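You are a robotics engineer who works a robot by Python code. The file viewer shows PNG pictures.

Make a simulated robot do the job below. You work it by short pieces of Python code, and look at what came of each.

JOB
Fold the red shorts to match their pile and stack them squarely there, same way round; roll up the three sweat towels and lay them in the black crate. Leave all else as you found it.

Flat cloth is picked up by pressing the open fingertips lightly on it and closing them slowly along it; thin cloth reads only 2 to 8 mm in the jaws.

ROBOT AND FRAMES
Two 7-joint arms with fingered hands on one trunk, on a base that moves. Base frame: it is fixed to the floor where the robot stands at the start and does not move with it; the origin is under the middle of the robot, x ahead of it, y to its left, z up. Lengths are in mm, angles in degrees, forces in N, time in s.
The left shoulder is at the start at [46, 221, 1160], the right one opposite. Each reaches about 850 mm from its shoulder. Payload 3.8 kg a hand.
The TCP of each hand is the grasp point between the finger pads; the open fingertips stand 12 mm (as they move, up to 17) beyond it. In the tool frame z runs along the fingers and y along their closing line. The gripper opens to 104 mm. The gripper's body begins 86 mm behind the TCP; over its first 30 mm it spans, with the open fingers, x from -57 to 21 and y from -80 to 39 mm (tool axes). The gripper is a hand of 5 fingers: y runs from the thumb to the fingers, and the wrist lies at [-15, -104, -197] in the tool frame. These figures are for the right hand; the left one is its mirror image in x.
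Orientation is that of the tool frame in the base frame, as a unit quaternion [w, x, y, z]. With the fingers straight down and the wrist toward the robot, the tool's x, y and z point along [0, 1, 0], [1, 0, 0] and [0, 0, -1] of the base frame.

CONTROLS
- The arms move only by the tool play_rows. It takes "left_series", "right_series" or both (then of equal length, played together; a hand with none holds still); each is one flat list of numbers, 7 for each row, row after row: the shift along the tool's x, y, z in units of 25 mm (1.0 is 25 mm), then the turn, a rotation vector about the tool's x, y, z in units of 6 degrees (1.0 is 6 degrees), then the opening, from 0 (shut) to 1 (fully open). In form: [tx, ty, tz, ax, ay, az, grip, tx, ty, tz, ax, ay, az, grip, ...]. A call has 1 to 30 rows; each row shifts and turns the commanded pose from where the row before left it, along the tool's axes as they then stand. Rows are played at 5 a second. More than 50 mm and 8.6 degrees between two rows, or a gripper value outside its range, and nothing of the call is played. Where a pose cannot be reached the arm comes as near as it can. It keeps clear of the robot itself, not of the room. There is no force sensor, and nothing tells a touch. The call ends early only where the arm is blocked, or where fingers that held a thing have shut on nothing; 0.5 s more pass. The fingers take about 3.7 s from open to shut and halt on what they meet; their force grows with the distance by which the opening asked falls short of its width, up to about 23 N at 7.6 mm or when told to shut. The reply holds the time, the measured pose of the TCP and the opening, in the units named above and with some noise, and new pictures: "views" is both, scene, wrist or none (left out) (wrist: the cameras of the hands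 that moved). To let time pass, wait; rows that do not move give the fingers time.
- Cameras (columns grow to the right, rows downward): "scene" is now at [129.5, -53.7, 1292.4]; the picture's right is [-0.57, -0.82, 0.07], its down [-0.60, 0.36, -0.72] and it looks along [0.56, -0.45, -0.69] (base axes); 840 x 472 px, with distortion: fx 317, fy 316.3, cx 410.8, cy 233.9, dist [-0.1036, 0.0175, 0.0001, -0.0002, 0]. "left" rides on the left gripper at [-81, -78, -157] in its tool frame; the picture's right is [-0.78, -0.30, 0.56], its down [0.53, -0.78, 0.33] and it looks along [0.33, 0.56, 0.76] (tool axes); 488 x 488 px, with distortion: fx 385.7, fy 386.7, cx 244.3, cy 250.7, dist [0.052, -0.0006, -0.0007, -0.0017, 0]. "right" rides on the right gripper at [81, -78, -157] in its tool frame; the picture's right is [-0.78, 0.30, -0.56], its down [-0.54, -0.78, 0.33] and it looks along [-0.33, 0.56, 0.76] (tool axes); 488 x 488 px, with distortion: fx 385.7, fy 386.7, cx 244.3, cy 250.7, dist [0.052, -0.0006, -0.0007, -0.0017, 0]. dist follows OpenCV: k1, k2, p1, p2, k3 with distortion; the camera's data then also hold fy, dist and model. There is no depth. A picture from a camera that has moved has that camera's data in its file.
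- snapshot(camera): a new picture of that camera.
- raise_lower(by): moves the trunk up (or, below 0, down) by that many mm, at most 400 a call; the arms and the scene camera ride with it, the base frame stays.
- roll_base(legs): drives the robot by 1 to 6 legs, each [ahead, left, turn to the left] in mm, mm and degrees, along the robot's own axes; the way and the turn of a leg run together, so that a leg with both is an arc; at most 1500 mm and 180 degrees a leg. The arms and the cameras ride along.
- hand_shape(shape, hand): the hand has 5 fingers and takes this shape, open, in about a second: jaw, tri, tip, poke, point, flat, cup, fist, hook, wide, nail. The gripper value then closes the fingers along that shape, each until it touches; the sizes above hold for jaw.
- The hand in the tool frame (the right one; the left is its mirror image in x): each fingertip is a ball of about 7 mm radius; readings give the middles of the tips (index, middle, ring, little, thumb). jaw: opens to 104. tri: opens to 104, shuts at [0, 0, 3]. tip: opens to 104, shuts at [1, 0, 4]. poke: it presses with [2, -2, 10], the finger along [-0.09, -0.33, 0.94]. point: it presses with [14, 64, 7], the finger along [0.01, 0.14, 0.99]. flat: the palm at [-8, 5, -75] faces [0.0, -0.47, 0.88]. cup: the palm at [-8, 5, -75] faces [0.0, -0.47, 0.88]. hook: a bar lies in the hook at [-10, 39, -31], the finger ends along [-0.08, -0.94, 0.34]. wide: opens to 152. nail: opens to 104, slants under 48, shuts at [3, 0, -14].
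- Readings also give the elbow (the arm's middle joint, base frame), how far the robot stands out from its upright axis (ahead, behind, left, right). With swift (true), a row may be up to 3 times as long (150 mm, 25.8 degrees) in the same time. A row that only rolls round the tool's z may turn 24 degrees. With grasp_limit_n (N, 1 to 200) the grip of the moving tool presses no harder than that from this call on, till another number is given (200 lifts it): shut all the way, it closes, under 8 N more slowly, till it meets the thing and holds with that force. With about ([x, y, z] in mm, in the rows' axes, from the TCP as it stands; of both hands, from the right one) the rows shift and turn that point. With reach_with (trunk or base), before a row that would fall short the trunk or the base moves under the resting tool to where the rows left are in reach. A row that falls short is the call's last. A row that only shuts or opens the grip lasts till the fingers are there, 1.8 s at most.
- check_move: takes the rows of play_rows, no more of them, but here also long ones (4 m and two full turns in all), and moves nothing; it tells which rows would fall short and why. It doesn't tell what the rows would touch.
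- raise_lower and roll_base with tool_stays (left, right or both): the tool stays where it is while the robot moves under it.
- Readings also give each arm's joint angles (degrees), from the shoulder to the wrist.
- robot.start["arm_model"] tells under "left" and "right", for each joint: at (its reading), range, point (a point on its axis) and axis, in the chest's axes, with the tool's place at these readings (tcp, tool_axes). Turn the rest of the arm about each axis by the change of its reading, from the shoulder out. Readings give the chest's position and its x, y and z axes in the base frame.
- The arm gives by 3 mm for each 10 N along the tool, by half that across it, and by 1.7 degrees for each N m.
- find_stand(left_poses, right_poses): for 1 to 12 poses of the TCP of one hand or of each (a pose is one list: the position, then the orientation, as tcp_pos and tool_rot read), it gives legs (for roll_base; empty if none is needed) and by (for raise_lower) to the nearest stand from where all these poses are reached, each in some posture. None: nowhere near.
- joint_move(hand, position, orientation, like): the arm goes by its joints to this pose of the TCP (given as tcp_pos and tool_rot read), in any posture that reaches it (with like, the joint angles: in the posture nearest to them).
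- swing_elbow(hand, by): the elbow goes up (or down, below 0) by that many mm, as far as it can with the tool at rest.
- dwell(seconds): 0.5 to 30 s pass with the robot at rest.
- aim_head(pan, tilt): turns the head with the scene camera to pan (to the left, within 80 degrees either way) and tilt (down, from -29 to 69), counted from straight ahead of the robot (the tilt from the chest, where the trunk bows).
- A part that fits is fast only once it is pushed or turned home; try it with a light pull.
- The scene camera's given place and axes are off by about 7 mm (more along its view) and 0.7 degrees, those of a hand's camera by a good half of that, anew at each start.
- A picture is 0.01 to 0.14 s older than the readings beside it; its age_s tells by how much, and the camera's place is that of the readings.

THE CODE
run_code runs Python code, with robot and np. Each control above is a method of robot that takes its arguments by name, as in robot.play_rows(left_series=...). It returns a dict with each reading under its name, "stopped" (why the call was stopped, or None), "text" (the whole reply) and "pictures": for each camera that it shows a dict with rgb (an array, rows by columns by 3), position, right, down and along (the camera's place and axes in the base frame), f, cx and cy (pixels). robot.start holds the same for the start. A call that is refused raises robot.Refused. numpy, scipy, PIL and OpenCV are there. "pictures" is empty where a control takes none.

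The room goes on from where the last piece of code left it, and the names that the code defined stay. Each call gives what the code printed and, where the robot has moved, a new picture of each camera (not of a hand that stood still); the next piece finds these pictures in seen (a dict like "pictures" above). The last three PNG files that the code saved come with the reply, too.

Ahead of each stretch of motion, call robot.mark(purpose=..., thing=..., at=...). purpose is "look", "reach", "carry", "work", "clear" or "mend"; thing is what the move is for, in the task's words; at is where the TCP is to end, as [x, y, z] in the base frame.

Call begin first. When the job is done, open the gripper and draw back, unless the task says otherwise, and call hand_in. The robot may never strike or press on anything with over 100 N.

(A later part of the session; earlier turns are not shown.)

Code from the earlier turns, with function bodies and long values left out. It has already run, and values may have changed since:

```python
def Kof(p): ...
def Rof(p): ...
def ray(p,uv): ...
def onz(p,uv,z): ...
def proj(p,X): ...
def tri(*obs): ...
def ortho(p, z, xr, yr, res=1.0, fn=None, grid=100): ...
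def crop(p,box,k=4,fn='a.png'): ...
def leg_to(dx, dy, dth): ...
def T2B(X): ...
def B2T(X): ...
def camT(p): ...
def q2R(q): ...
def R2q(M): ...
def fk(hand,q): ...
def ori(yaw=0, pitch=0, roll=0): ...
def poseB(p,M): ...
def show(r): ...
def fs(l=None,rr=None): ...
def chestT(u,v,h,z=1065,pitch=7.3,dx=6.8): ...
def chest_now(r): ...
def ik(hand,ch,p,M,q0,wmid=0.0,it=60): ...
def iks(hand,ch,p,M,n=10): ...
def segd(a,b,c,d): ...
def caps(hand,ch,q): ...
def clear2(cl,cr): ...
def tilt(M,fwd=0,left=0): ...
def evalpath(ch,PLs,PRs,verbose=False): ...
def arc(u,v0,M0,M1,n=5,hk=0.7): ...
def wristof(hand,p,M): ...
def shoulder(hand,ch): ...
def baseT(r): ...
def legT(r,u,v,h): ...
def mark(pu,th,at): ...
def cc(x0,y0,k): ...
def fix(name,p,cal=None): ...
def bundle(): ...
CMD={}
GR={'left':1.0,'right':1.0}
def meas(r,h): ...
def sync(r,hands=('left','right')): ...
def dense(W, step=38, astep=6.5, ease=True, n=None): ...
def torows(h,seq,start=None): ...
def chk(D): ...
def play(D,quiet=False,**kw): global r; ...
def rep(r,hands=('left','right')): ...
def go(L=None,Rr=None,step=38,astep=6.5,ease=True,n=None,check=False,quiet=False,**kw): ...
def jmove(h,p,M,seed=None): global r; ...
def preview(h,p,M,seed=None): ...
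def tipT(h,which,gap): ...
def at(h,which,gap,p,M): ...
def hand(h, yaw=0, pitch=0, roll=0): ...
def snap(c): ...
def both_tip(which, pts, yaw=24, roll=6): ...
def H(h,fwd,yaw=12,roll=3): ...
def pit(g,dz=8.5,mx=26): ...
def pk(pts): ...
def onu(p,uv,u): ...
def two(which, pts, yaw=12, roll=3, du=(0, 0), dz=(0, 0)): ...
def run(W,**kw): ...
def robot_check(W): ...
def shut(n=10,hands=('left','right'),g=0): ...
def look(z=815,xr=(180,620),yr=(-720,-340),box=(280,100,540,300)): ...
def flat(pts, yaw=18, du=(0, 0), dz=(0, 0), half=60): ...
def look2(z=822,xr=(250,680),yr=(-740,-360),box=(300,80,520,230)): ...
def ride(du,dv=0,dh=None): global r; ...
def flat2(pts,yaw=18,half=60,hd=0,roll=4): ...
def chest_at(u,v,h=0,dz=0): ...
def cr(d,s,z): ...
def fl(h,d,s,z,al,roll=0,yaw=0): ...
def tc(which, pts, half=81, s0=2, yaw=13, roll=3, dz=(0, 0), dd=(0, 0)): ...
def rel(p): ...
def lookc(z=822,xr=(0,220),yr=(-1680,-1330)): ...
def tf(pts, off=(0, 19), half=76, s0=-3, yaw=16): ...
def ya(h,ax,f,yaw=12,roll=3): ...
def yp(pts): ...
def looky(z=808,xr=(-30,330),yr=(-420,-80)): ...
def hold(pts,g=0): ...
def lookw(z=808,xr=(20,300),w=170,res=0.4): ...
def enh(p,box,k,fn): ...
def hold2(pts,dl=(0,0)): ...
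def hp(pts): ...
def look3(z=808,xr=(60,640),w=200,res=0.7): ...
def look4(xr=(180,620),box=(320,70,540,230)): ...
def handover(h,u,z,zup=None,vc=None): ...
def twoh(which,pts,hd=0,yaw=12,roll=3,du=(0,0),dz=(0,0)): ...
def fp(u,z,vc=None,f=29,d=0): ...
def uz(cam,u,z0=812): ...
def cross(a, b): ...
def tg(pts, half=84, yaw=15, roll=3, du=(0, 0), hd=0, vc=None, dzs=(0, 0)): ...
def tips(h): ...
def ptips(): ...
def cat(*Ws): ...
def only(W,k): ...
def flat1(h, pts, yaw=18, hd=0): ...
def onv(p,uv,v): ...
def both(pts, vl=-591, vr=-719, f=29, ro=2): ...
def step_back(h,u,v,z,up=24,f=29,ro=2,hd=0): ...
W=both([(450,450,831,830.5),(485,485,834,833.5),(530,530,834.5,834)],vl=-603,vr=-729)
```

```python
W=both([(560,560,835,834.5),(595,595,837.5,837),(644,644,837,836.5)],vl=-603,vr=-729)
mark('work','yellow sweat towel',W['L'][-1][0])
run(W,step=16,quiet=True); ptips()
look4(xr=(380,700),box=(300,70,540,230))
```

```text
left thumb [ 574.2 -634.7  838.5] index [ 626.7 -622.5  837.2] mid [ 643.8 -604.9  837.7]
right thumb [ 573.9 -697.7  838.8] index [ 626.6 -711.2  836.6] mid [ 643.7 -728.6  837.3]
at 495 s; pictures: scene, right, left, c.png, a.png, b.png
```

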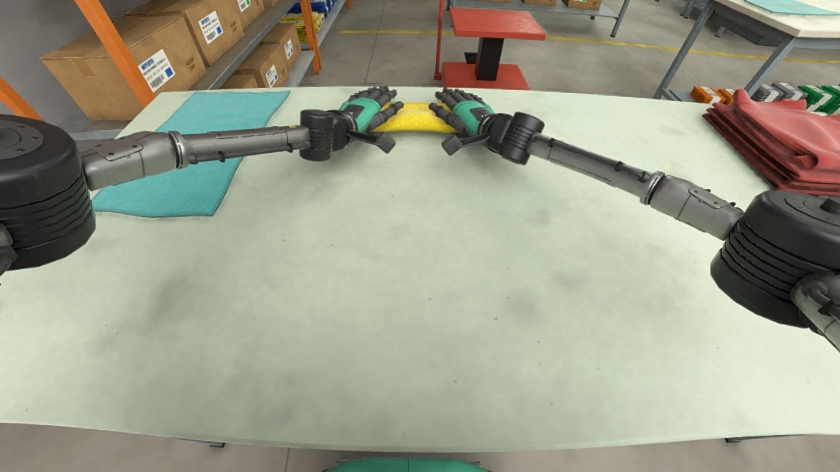

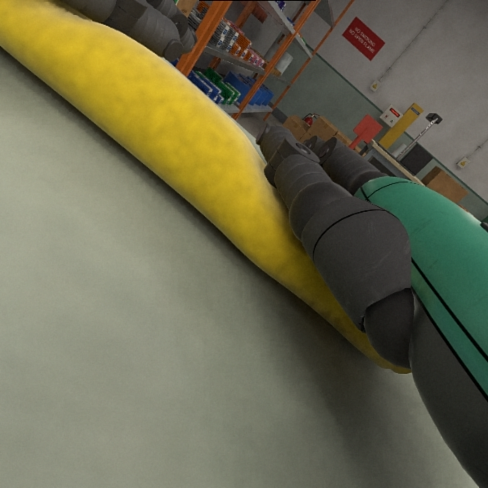

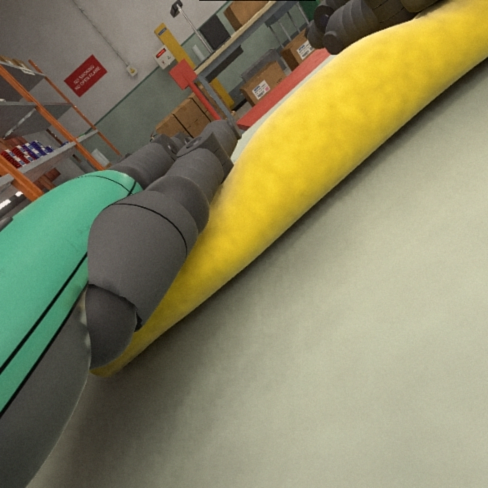

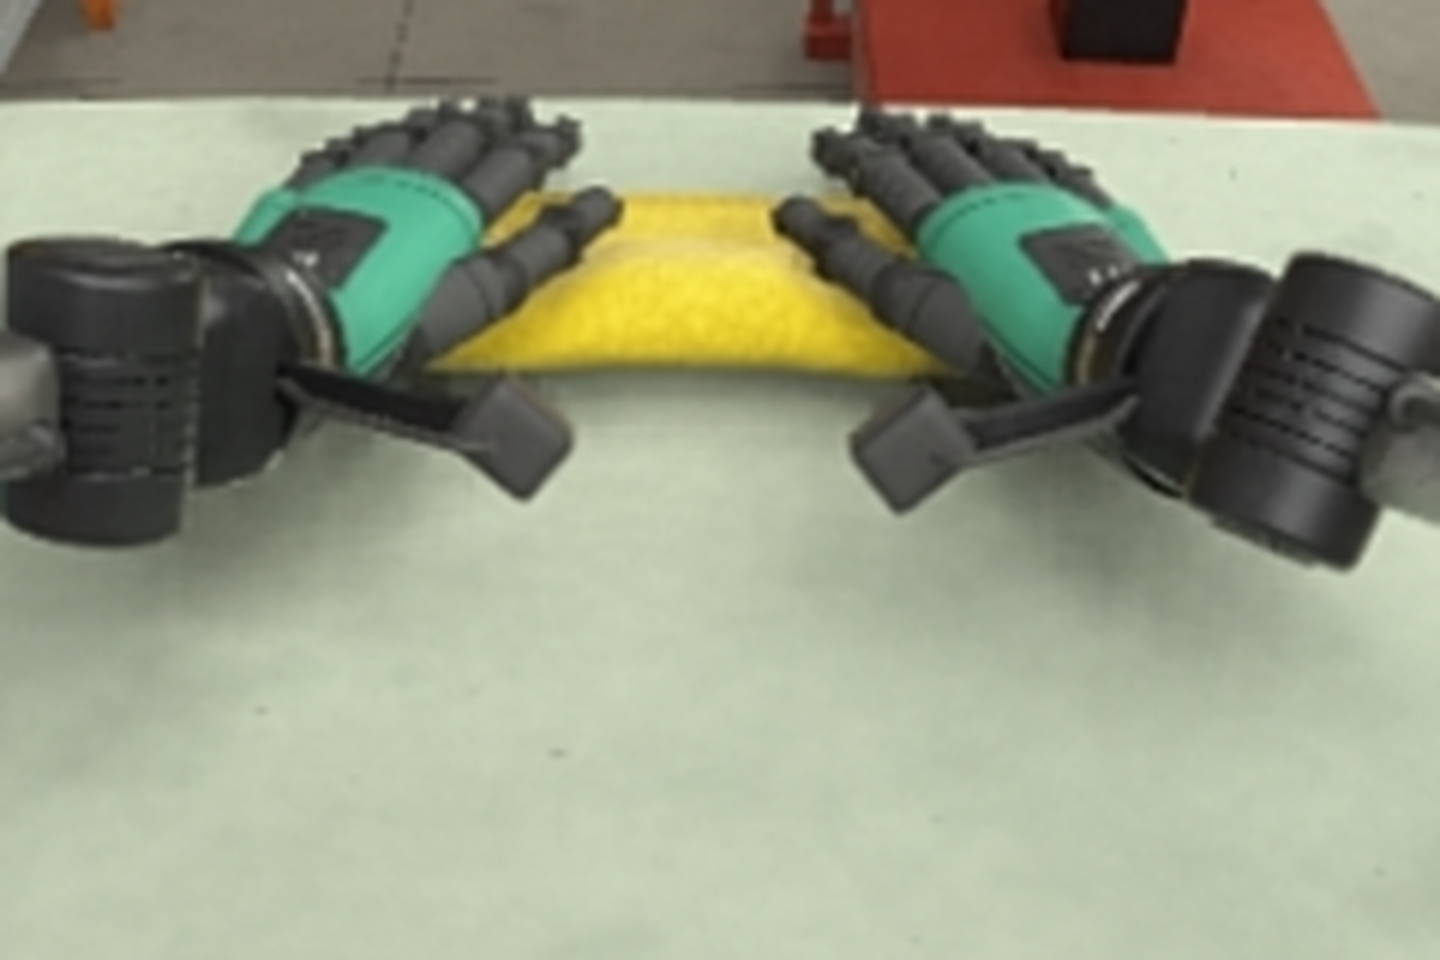

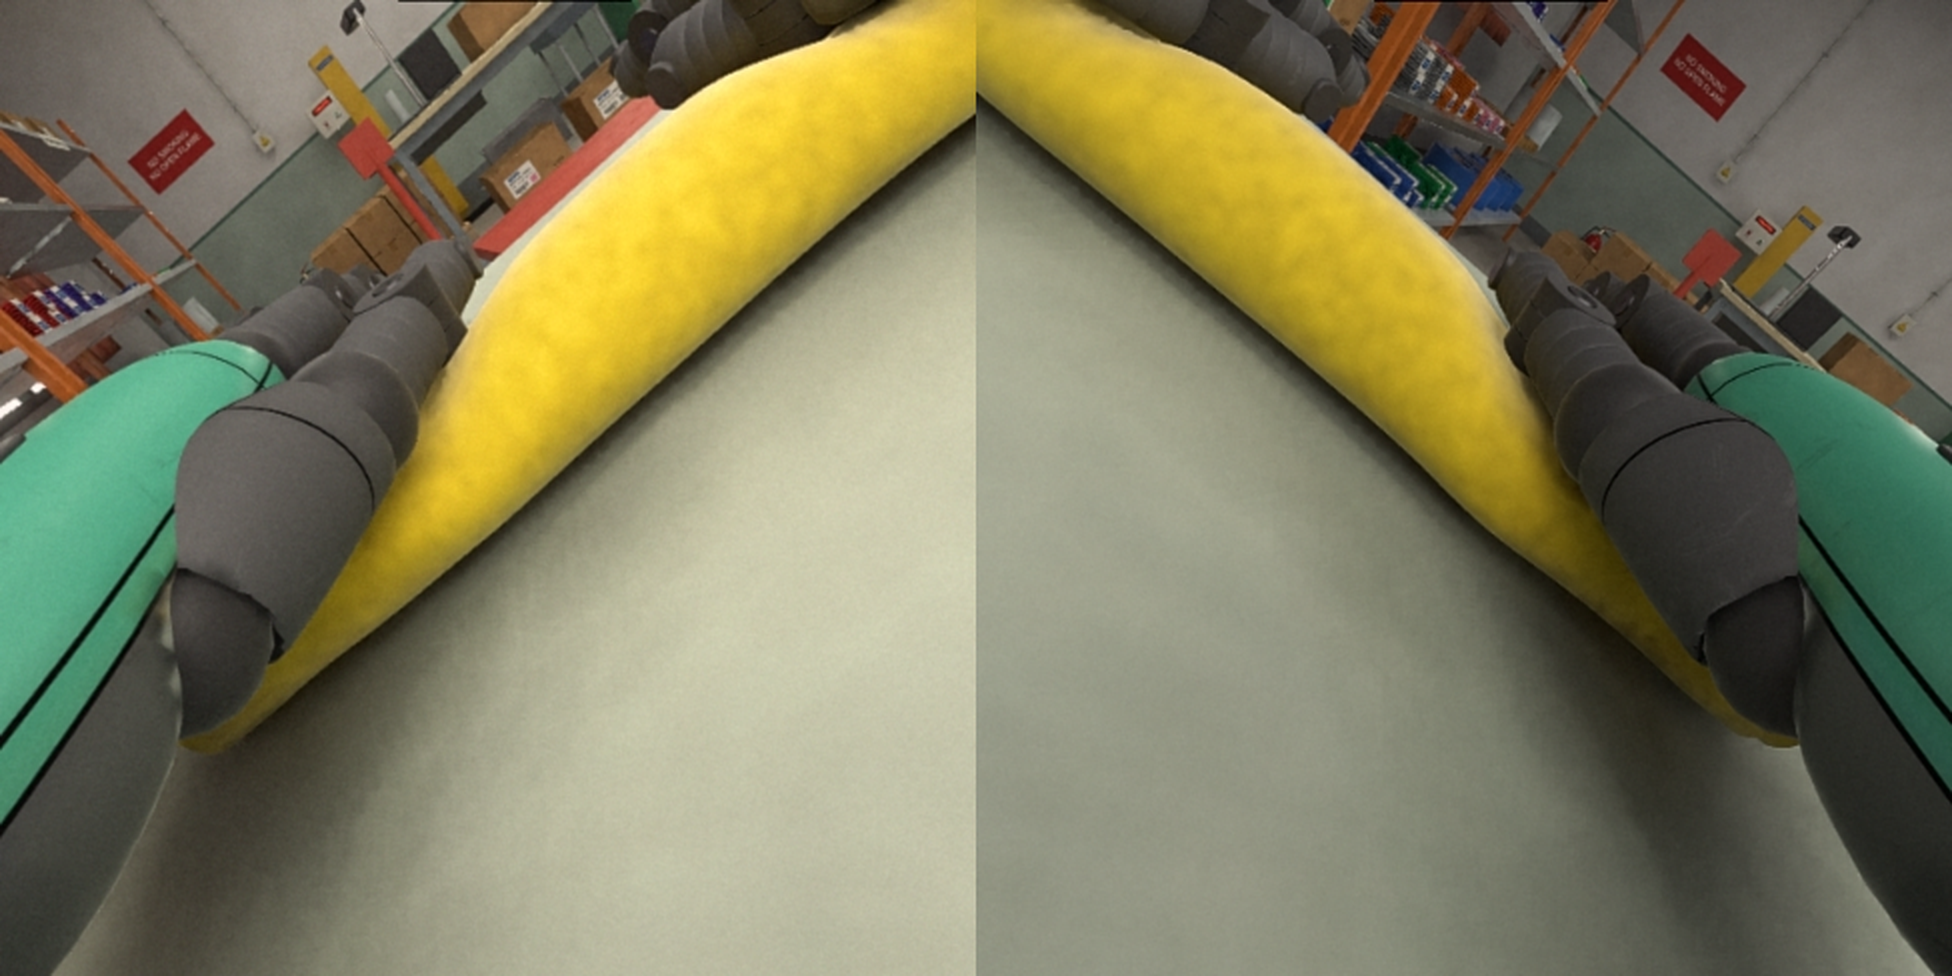

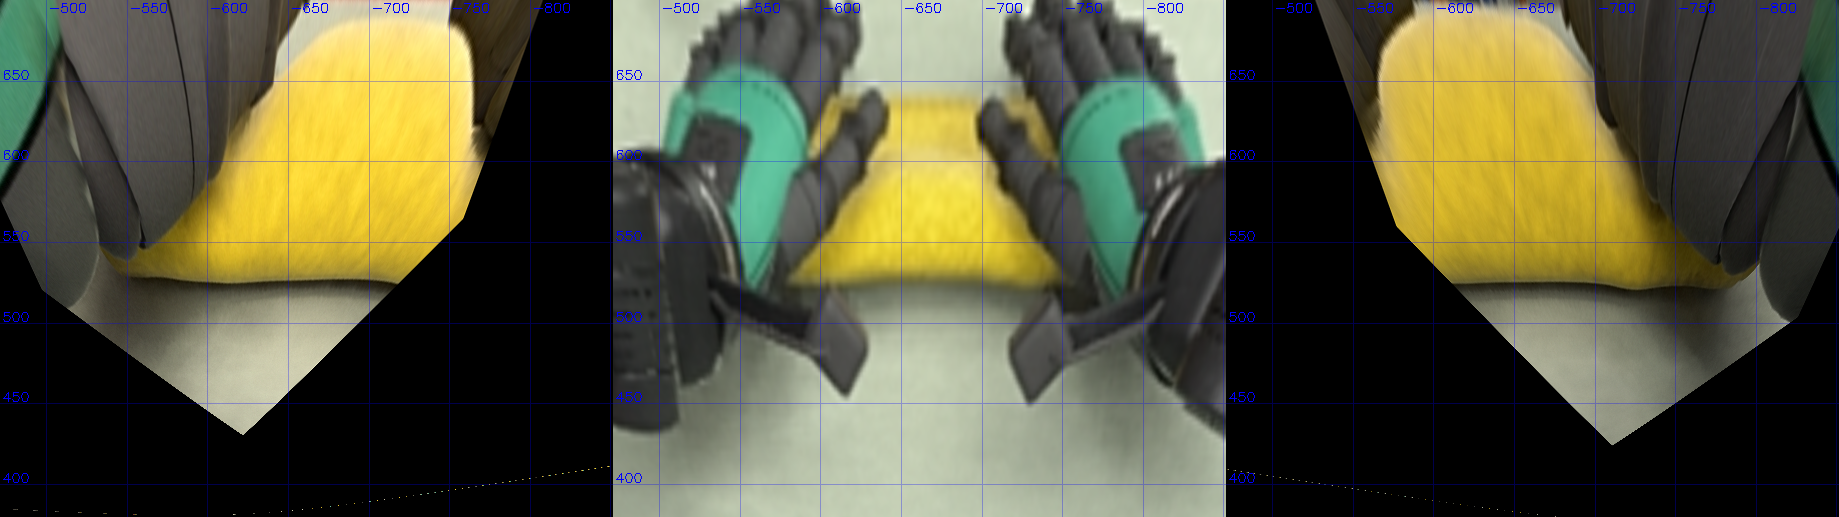

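```python
W=both([(648,648,841,840.5),(664,664,843,842.5),(688,688,843,842.5)],vl=-603,vr=-729)
run(W,step=14,quiet=True); ptips()
look4(xr=(420,740),box=(300,70,540,230))
```

```text
left thumb [ 618.9 -635.5  843.9] index [ 671.5 -622.2  842.7] mid [ 688.7 -604.6  843.1]
right thumb [ 616.9 -697.9  844.7] index [ 670.3 -710.4  842. ] mid [ 687.5 -727.9  842.7]
at 497 s; pictures: scene, right, left, c.png, a.png, b.png
```

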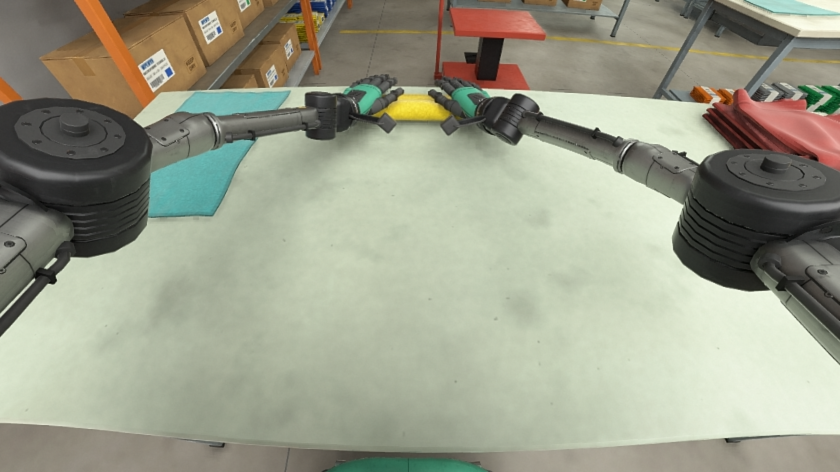

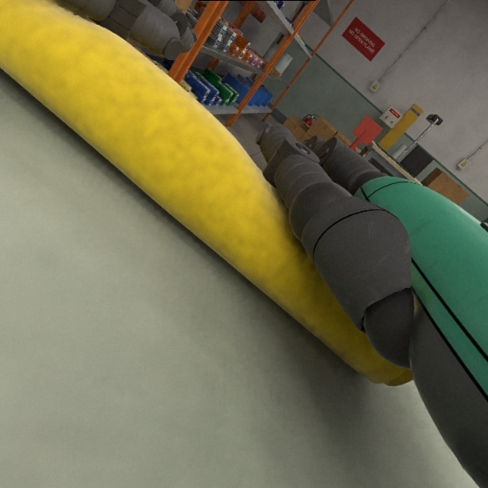

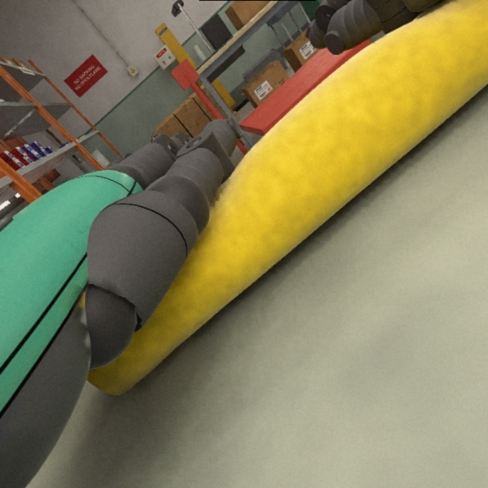

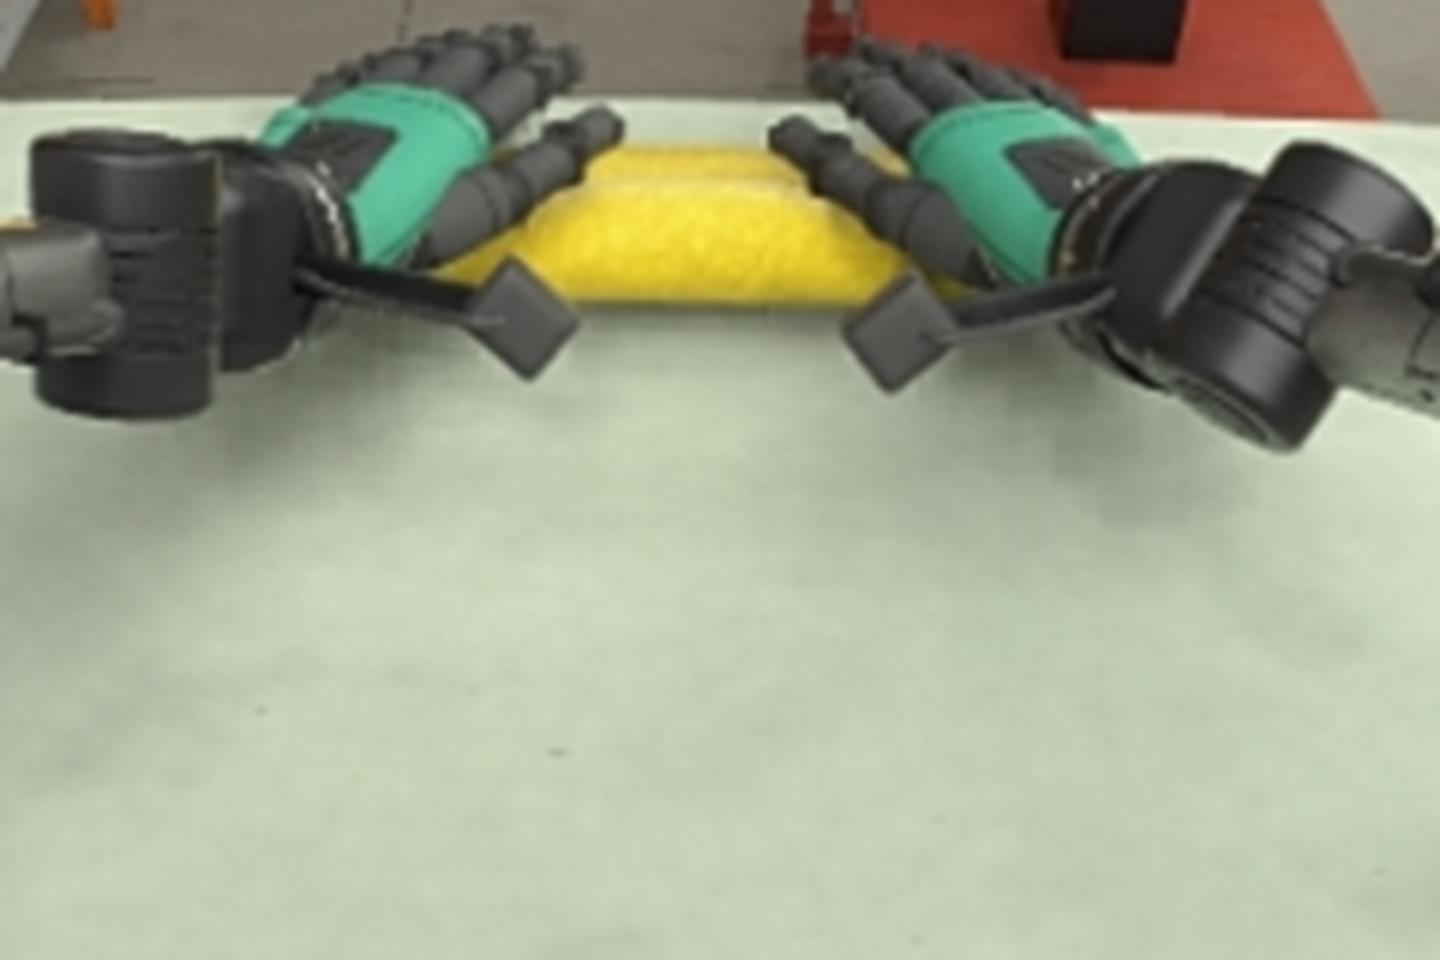

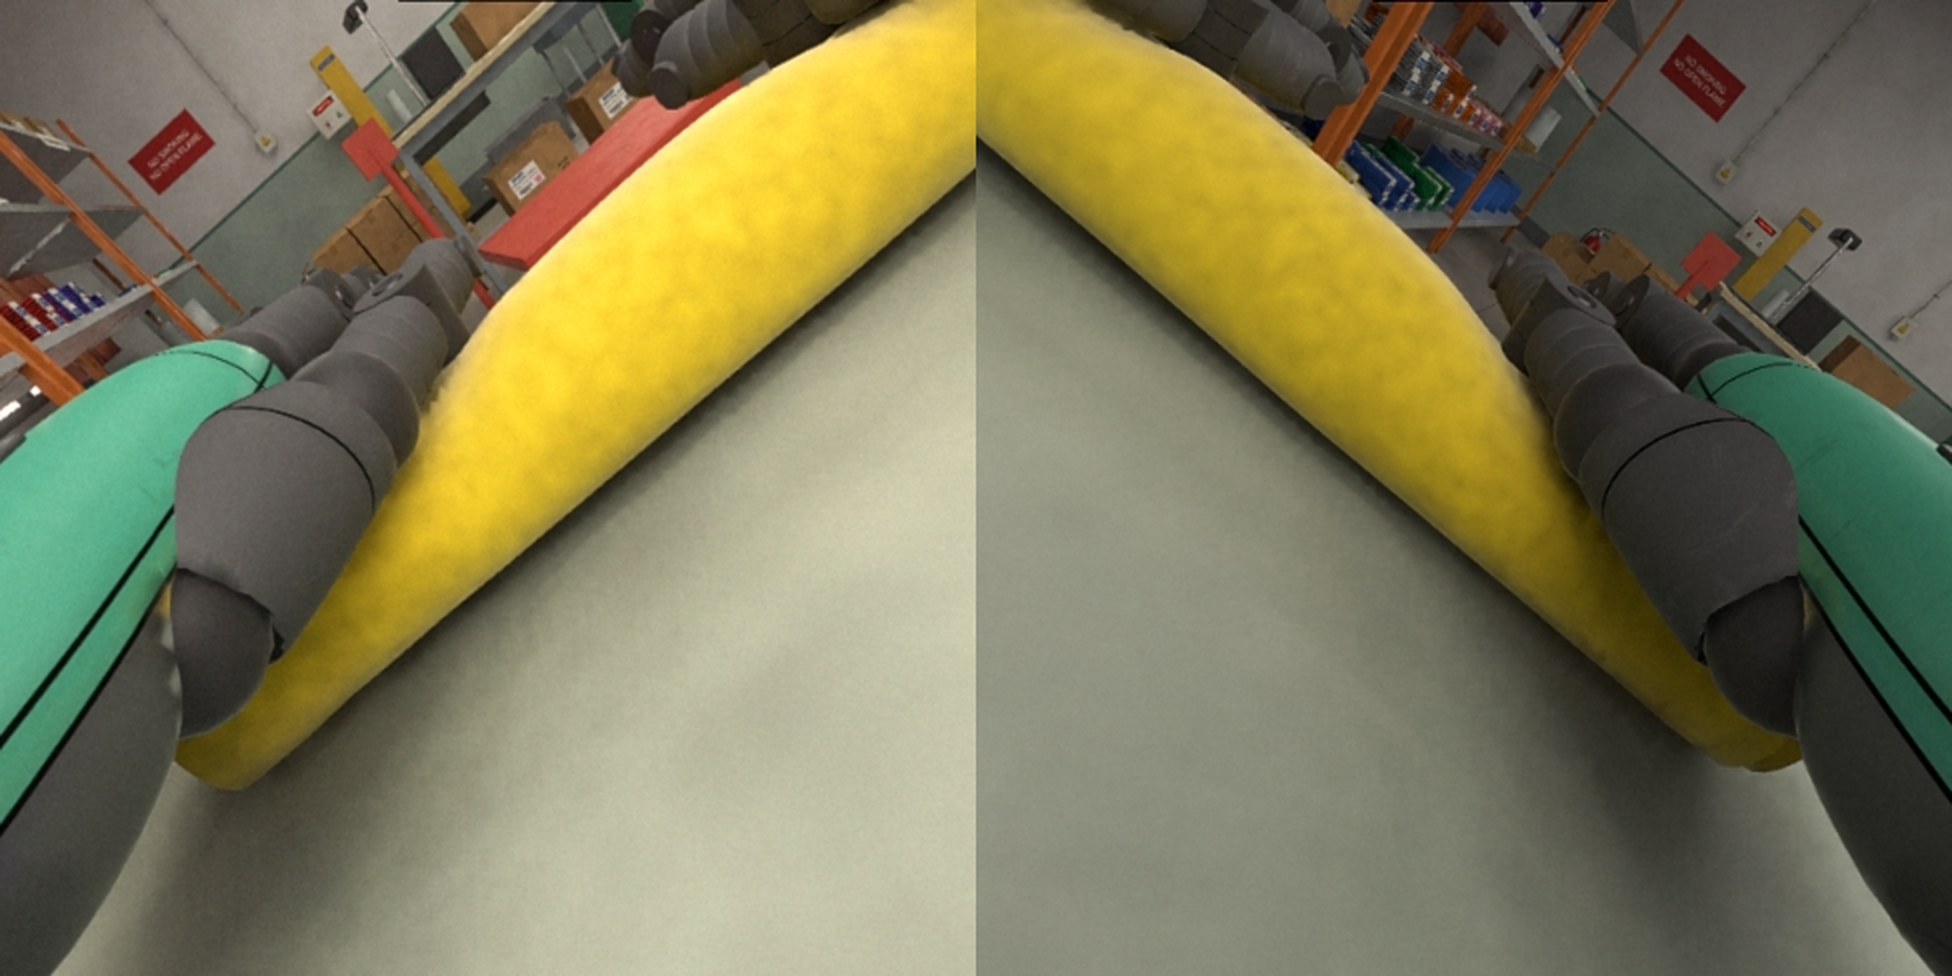

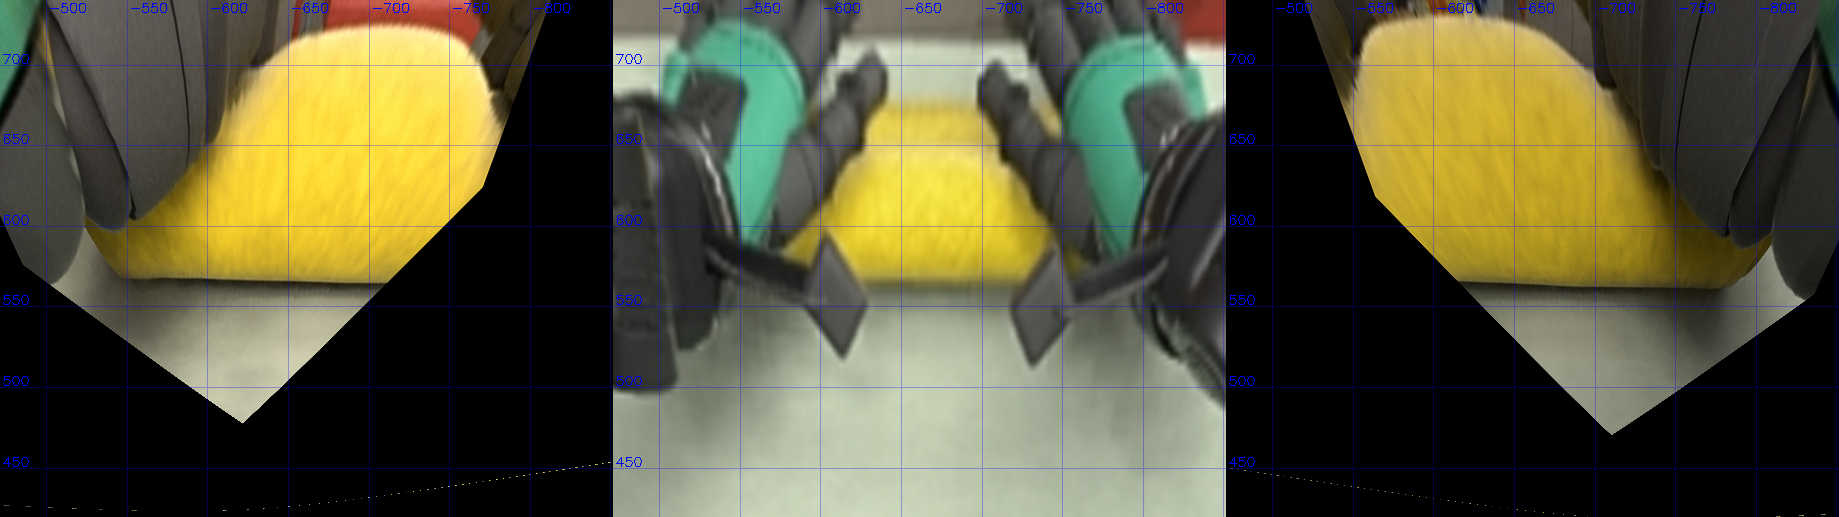

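```python
vy=-665
def jw(pts,half=77,yaw=16,hd=0,du=(0,0),dz=(0,0),vc=None): return twoh('tcp',[(u,vy if vc is None else vc,half,z,f,g) for u,z,f,g in pts],hd=hd,yaw=yaw,du=du,dz=dz)
Wp=jw([(578,866,26,104)]); p0,M0=CMD['left']
WL=dict(L=[(p0+[-4,1,34],M0,104),Wp['L'][0]])
print(robot_check(dict(L=WL['L']+jw([(588,833,26,62),(588,827,26,20)])['L'])))
mark('reach','yellow sweat towel',[588,-588,827])
ok=run(WL,quiet=True)
if ok:
    r=robot.hand_shape(shape='jaw',hand='left'); GR['left']=1.0
look4(xr=(440,760),box=(300,50,540,210)); ptips()
```

```text
True
left thumb [ 532.2 -582.9  838.7] index [ 628.9 -609.6  886.6] mid [ 636.3 -593.4  887.7]
right thumb [ 616.9 -698.1  844.5] index [ 670.3 -710.7  841.8] mid [ 687.5 -728.1  842.5]
at 499 s; pictures: scene, left, c.png, a.png, b.png
```

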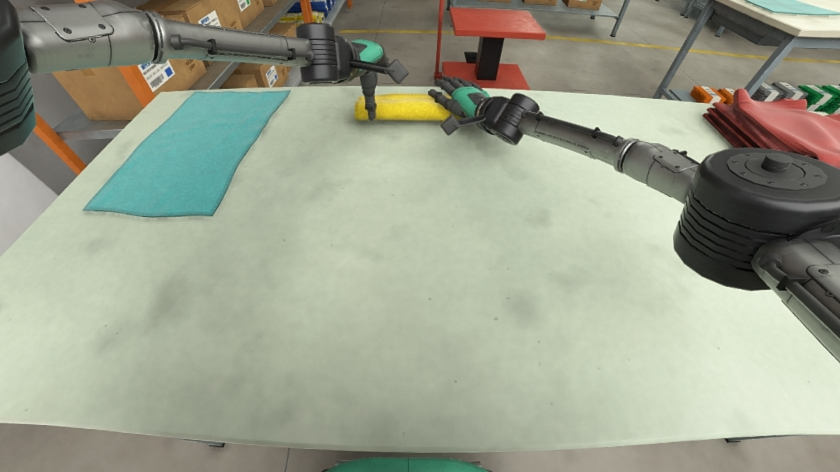

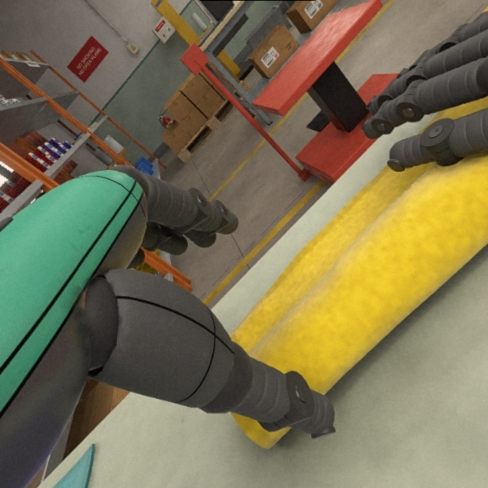

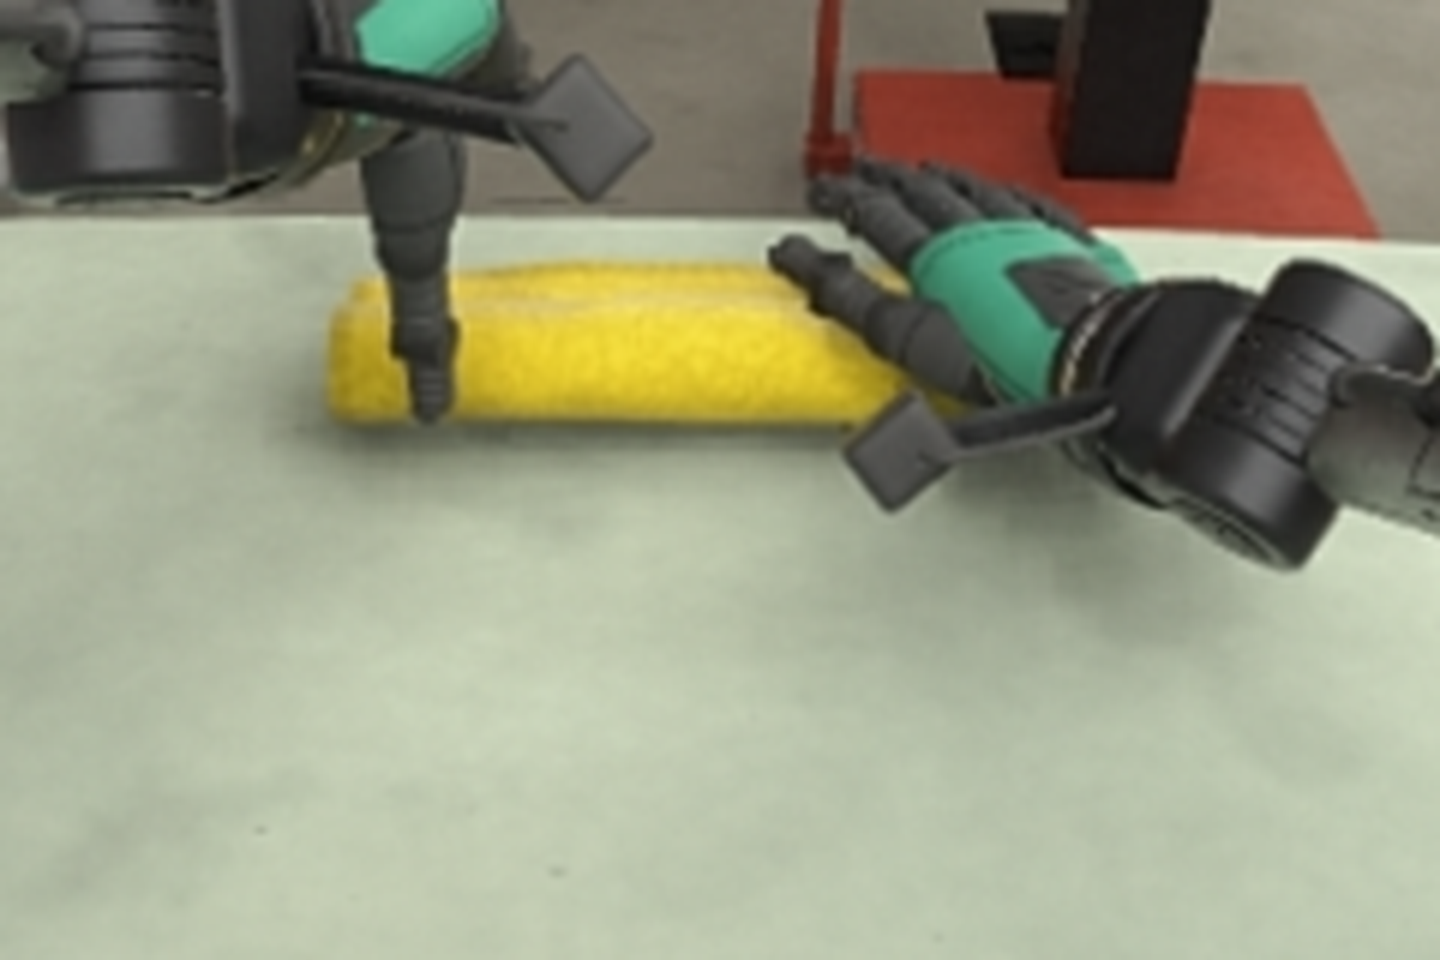

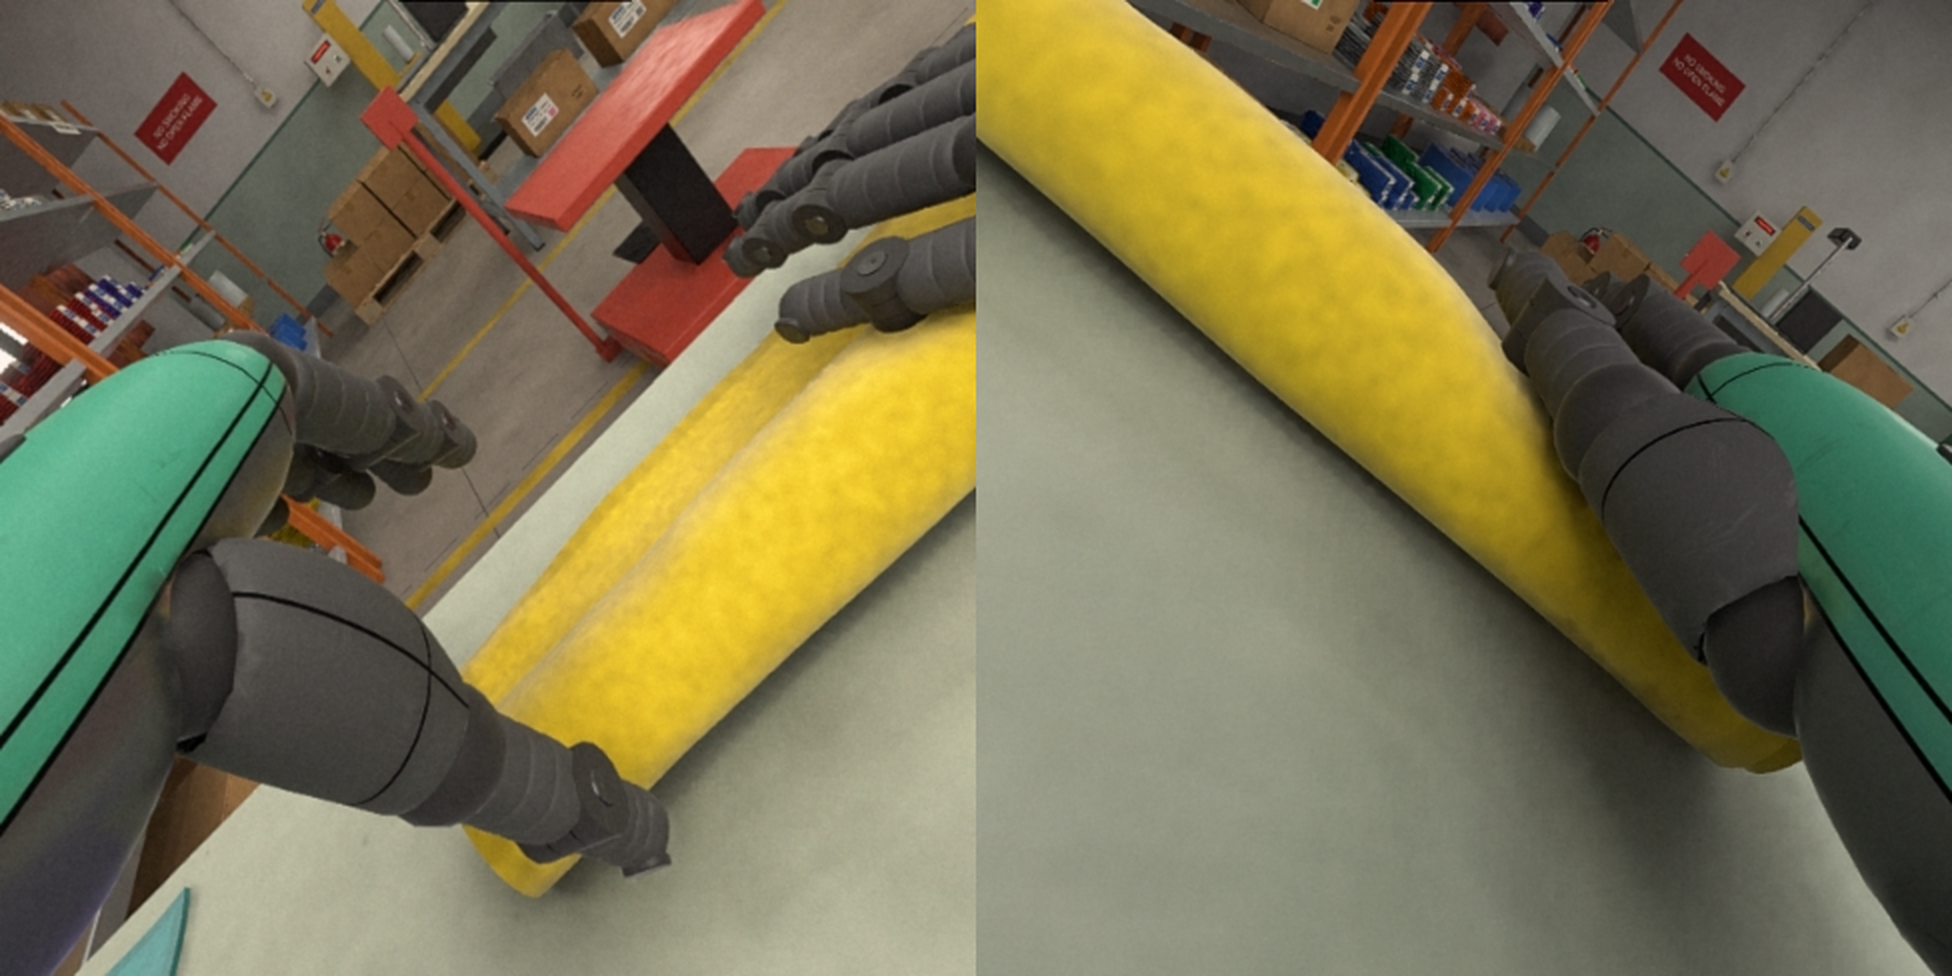

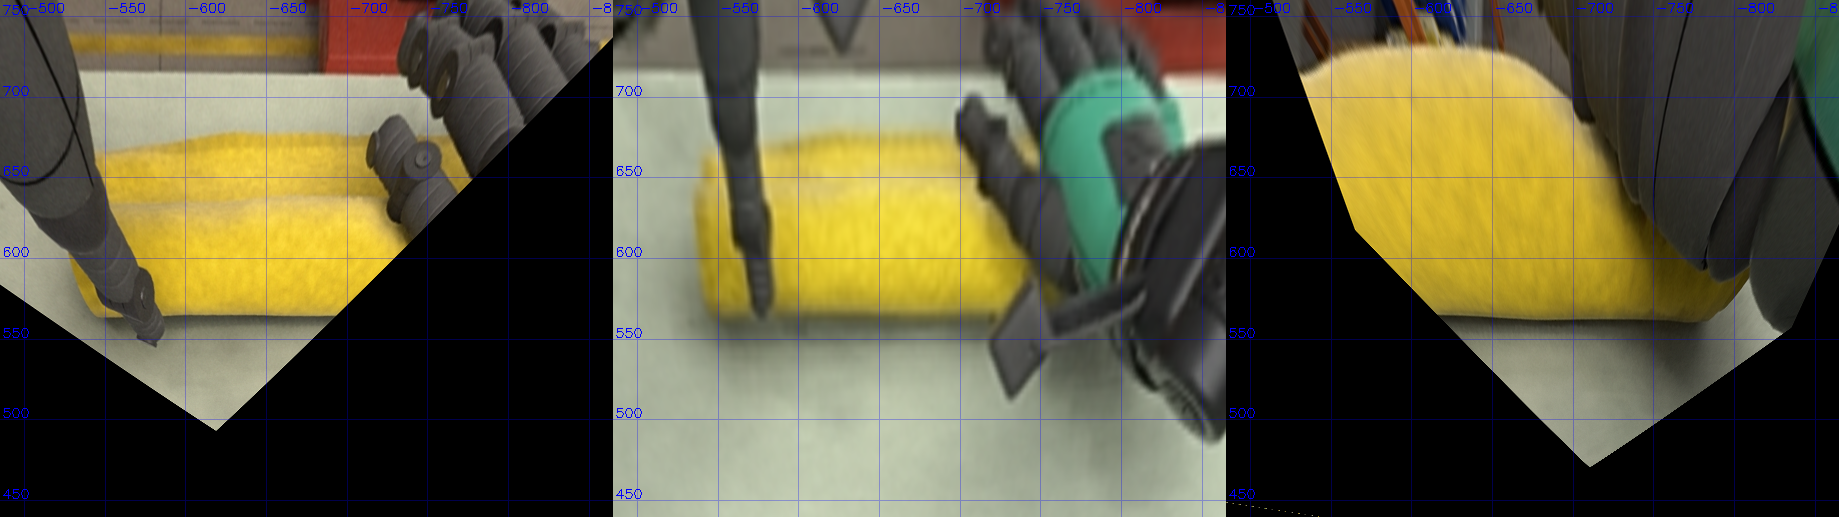

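```python
W=only(jw([(581,846,25,78),(583,833,24,60),(583,828,24,42),(583,825,24,20)]),'L')
ok=run(W,quiet=True)
print(r['left_finger_gap'])
p0,M0=CMD['right']; Wp=jw([(578,866,26,104)],half=80)
mark('reach','yellow sweat towel',[583,-742,825])
ok=ok and run(dict(Rr=[(p0+[-4,-3,34],M0,104),Wp['Rr'][0]]),quiet=True)
if ok:
    r=robot.hand_shape(shape='jaw',hand='right'); GR['right']=1.0
look4(xr=(440,760),box=(300,50,540,210)); ptips()
```

```text
17.3
left thumb [ 569.6 -584.1  814.8] index [ 596.2 -597.4  825.2] mid [ 600.6 -580.9  827.5]
right thumb [ 530.9 -755.4  839.3] index [ 629.2 -723.1  888.5] mid [ 634.1 -739.9  887.5]
at 508 s; pictures: scene, right, left, c.png, a.png, b.png
```

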